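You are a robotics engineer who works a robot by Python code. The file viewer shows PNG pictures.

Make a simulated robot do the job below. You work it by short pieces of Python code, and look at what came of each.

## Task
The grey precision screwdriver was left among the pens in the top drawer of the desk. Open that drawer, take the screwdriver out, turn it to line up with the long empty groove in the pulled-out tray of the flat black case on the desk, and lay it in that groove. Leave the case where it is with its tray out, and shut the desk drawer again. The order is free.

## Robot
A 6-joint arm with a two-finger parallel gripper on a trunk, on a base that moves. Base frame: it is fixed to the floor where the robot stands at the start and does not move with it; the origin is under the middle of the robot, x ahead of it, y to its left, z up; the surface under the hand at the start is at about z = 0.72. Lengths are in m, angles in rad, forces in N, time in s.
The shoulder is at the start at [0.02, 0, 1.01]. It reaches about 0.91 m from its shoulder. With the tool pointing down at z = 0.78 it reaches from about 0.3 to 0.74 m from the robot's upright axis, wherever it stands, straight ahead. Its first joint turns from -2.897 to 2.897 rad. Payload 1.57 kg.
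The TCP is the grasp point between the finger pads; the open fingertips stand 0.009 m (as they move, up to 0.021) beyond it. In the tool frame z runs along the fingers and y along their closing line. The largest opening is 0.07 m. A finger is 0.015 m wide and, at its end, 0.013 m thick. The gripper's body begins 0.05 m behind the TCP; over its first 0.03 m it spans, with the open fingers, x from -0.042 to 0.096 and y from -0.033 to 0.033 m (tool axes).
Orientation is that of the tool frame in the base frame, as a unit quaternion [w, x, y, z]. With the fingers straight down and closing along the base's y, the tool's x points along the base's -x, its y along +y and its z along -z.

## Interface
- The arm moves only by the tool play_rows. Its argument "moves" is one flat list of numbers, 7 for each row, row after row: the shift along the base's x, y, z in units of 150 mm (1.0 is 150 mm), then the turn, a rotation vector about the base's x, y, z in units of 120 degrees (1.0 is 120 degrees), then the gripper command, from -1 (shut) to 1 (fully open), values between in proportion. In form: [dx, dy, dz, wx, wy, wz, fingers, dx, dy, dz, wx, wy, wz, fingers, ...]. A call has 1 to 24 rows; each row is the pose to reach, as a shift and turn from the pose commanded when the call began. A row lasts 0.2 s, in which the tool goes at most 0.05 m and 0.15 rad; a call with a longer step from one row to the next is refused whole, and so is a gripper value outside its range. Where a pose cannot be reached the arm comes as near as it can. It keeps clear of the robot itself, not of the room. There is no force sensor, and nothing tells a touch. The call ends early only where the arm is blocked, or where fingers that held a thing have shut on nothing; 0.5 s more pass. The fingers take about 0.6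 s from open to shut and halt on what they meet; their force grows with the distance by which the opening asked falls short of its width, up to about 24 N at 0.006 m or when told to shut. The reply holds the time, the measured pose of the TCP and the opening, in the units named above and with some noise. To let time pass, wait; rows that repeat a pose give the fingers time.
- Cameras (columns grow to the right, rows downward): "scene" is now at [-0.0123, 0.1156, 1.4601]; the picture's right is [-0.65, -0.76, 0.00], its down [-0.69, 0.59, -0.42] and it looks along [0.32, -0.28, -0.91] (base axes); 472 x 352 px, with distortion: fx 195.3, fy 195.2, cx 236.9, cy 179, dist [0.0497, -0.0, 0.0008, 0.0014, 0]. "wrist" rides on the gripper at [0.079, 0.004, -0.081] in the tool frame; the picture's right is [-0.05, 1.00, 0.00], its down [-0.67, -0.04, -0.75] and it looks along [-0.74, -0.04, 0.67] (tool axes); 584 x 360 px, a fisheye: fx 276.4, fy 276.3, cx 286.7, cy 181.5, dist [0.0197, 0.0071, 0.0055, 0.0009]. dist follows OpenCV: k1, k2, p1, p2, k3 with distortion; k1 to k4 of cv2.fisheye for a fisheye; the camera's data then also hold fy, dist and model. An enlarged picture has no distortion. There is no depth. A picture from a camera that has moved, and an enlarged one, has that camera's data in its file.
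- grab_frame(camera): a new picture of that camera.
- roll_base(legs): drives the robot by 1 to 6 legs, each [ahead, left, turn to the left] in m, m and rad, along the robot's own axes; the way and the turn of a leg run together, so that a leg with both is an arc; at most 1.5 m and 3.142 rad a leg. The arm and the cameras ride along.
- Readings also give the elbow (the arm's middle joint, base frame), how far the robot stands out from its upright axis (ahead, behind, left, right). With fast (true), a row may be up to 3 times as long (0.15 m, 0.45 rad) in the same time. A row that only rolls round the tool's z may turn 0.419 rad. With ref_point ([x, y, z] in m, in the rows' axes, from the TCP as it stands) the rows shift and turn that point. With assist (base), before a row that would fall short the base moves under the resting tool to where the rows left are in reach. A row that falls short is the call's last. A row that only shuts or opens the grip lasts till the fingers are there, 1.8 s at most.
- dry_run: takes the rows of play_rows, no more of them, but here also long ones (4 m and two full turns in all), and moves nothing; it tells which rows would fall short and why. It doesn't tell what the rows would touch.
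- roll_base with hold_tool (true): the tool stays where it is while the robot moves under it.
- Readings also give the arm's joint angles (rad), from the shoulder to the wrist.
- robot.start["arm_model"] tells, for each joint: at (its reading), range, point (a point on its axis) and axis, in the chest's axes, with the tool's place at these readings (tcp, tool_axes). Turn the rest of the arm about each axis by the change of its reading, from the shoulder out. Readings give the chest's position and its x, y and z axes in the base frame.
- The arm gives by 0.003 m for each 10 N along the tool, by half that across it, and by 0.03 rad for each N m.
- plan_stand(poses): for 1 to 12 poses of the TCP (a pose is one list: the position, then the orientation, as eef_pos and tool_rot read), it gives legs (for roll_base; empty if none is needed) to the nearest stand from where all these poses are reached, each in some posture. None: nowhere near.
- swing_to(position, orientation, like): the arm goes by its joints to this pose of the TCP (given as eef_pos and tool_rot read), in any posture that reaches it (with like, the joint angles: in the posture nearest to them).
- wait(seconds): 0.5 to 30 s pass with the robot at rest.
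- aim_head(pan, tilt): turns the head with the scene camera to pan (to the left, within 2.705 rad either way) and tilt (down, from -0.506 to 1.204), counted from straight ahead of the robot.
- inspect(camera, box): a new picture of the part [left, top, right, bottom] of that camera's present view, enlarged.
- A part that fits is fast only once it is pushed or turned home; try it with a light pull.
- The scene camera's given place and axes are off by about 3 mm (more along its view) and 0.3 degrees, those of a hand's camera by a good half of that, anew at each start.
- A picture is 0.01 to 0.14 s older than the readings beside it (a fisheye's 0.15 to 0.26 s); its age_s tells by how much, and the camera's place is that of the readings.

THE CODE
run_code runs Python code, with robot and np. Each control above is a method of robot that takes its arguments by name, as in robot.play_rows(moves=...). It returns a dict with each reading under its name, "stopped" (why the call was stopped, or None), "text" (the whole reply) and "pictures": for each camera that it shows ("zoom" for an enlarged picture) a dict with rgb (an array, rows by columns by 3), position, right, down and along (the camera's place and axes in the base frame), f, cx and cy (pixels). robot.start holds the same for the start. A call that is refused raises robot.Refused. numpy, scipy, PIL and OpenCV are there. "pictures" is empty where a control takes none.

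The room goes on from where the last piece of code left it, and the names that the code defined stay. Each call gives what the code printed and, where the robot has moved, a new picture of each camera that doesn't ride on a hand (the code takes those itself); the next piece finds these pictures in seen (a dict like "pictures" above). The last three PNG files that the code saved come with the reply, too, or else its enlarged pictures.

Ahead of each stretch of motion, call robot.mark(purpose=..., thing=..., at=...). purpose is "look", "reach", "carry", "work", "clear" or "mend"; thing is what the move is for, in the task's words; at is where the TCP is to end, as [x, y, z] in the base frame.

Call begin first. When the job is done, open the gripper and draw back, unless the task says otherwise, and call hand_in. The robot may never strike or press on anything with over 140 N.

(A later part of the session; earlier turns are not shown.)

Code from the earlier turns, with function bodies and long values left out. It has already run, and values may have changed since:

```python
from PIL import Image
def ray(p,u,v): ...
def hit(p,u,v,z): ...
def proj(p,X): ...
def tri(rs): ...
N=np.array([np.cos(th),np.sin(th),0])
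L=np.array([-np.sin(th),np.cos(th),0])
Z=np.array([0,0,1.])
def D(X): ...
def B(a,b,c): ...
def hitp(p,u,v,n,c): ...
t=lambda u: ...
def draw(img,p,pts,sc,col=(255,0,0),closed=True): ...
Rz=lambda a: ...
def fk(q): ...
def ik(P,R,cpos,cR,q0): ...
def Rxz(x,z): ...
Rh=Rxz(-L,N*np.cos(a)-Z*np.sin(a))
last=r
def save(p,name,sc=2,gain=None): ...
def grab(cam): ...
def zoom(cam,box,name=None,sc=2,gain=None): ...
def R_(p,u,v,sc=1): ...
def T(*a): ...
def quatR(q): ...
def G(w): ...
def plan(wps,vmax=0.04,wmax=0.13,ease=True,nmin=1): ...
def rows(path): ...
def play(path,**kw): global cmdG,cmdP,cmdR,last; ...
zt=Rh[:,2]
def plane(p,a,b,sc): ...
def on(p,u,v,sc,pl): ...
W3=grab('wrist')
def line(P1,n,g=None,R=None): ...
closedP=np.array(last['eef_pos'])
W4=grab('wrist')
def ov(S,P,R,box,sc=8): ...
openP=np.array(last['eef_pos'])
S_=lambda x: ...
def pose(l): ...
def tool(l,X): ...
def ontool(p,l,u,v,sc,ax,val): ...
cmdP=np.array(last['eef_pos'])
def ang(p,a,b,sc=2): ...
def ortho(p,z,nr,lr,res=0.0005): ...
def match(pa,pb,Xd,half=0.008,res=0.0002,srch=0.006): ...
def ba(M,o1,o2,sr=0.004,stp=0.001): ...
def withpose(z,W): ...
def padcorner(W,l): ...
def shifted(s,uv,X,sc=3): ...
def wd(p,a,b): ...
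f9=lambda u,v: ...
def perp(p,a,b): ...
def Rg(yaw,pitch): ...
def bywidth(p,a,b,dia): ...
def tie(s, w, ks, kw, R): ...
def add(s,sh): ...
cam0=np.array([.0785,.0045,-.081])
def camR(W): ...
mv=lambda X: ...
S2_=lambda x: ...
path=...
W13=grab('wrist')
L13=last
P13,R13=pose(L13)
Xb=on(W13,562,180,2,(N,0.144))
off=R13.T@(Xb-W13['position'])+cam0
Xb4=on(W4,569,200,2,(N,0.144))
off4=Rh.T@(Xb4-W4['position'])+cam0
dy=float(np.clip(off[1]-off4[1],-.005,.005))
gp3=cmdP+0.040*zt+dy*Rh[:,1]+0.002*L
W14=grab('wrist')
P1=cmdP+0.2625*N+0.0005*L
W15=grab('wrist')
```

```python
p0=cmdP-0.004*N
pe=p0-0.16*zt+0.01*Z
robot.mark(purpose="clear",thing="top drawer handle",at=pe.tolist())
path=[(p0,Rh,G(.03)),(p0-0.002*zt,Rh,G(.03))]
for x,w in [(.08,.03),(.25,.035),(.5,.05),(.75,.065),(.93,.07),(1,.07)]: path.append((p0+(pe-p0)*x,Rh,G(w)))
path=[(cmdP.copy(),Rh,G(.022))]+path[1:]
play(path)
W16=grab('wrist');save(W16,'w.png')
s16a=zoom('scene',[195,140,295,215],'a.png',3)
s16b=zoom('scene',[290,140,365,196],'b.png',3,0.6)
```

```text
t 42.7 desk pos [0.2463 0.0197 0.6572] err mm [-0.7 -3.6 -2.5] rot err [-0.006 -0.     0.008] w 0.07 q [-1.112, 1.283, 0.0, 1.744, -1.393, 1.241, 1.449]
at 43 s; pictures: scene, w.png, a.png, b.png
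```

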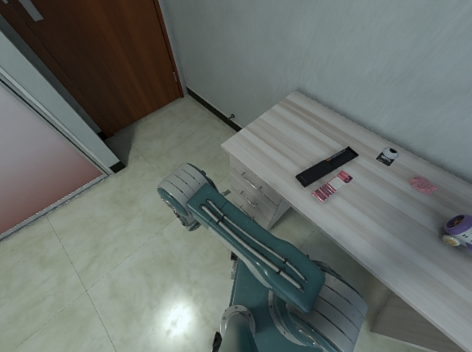

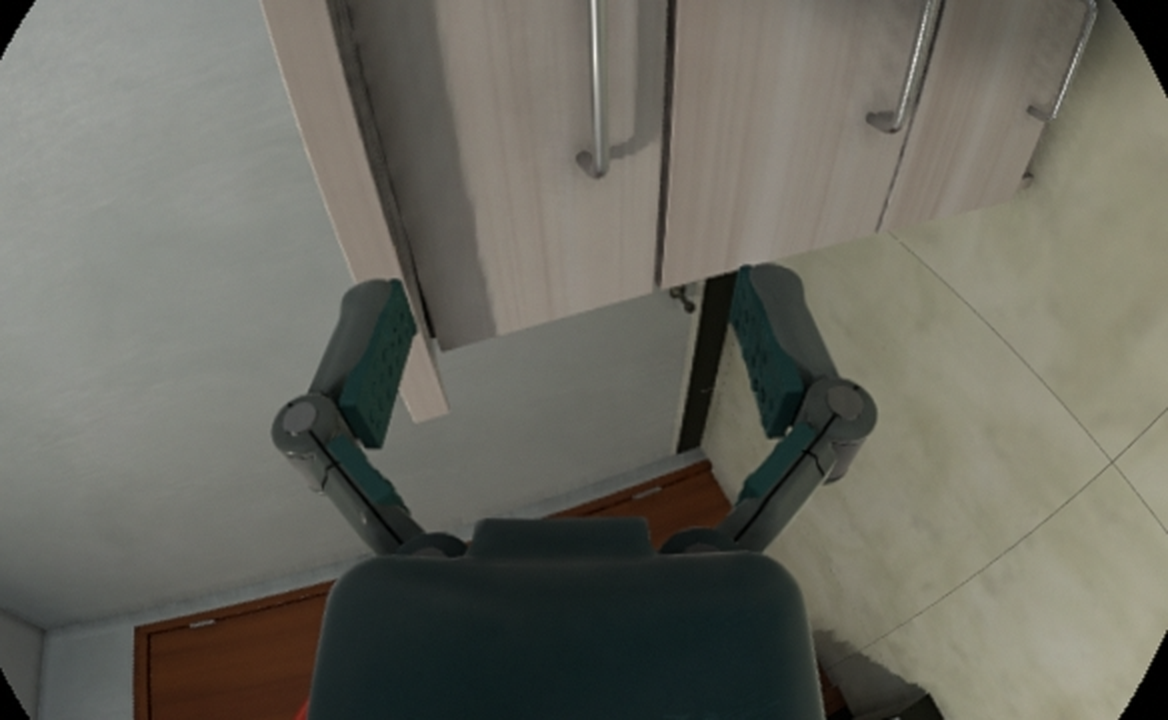

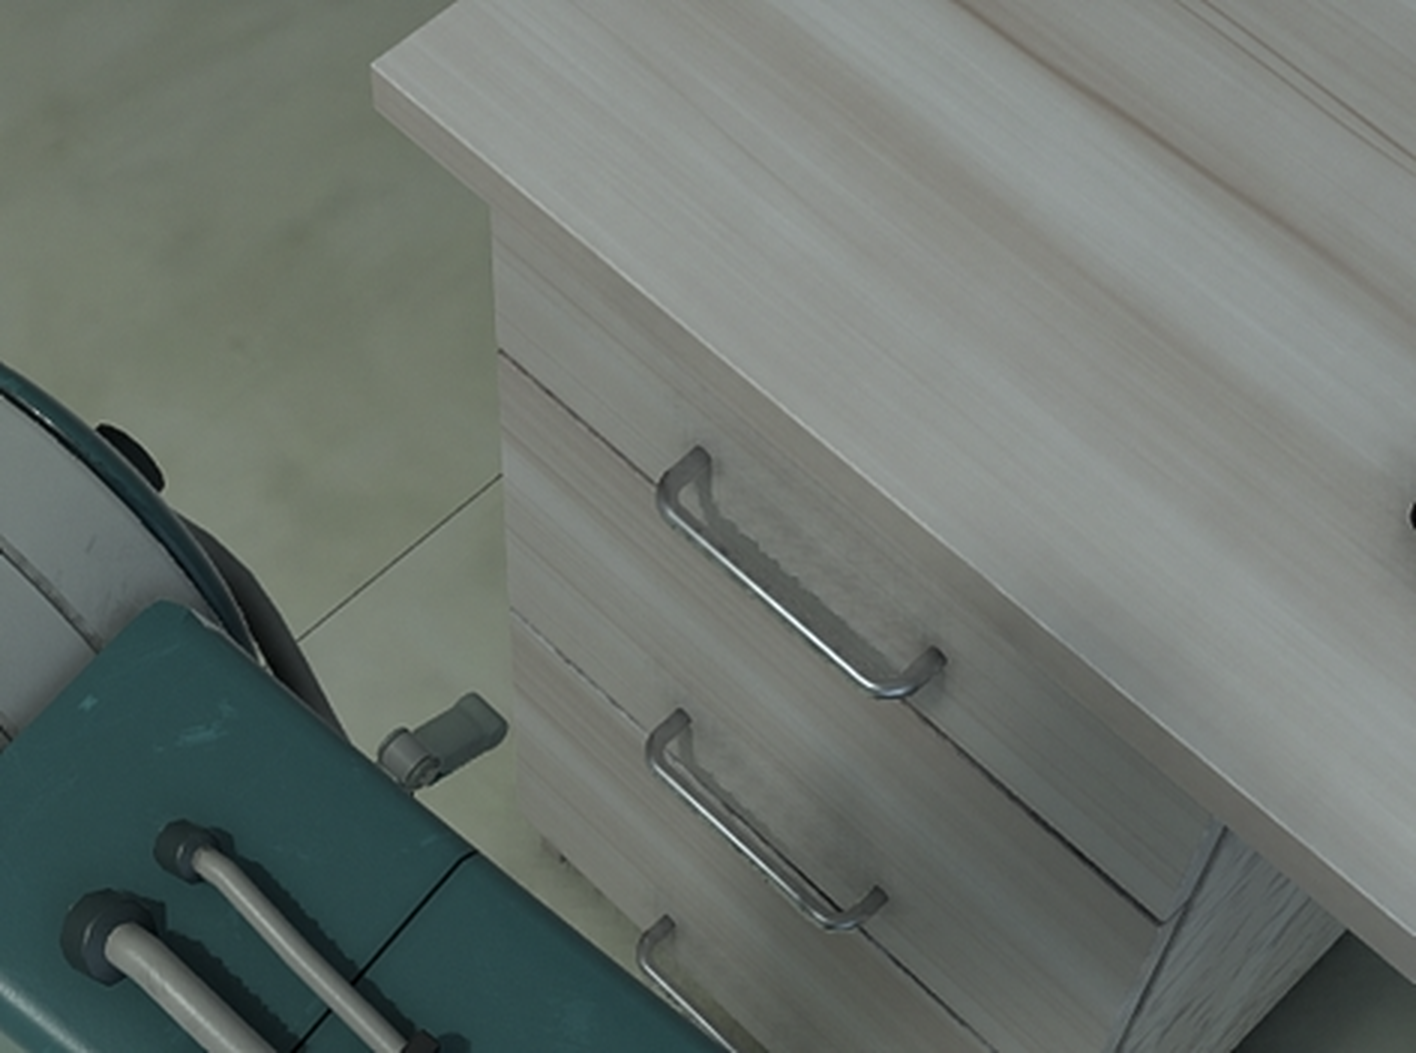

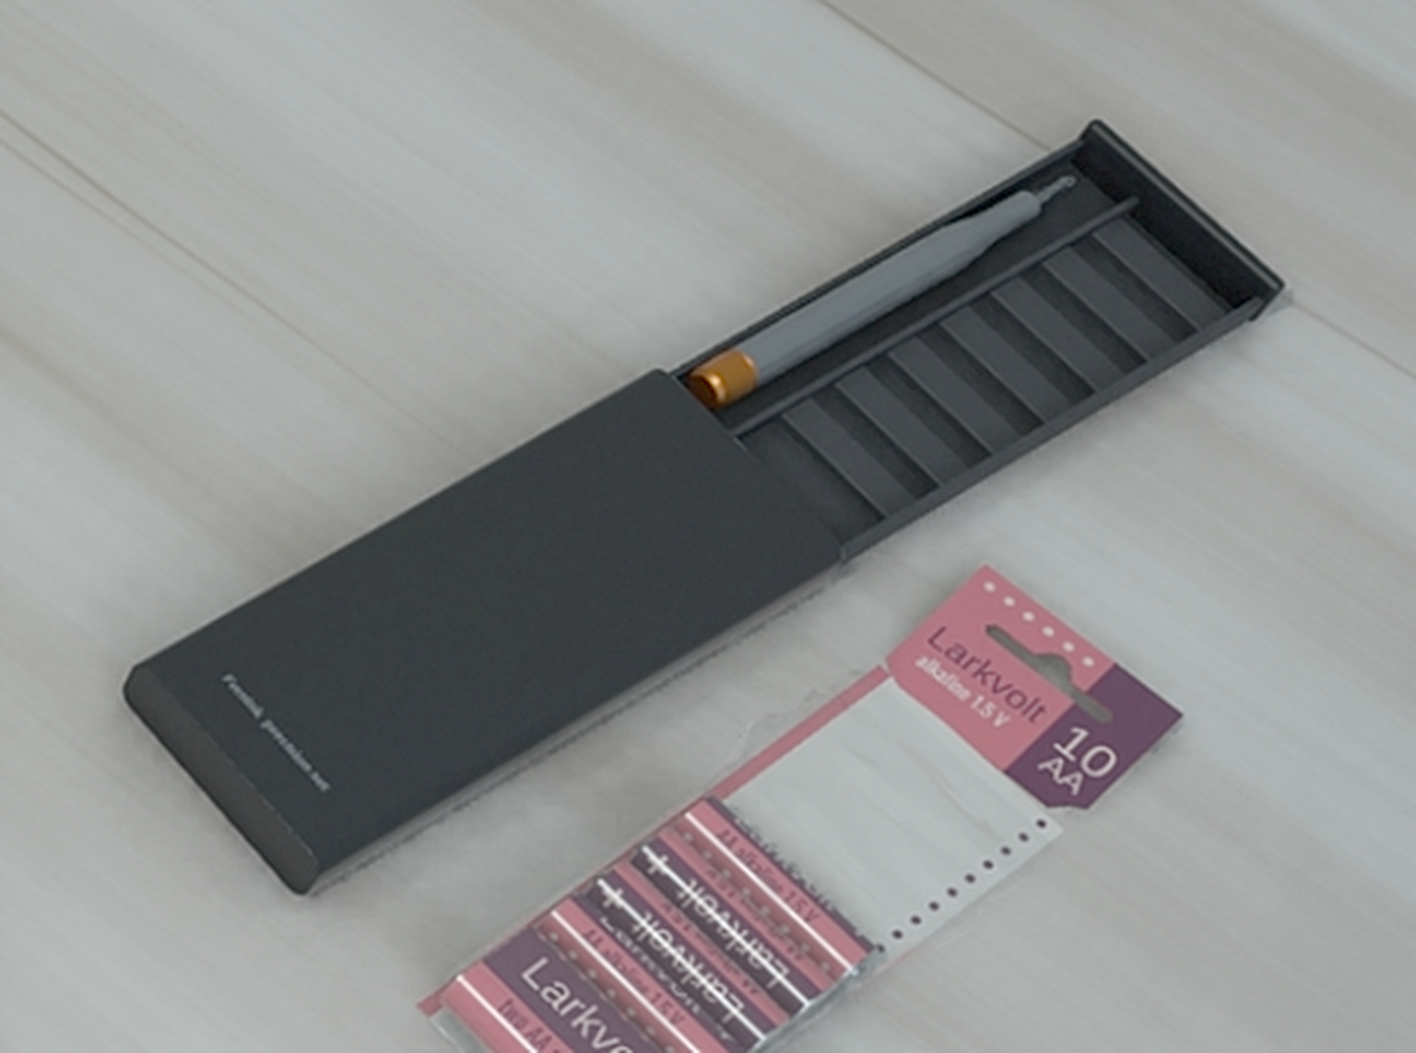

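Request:
hand_in()

```text
Handed in.
```

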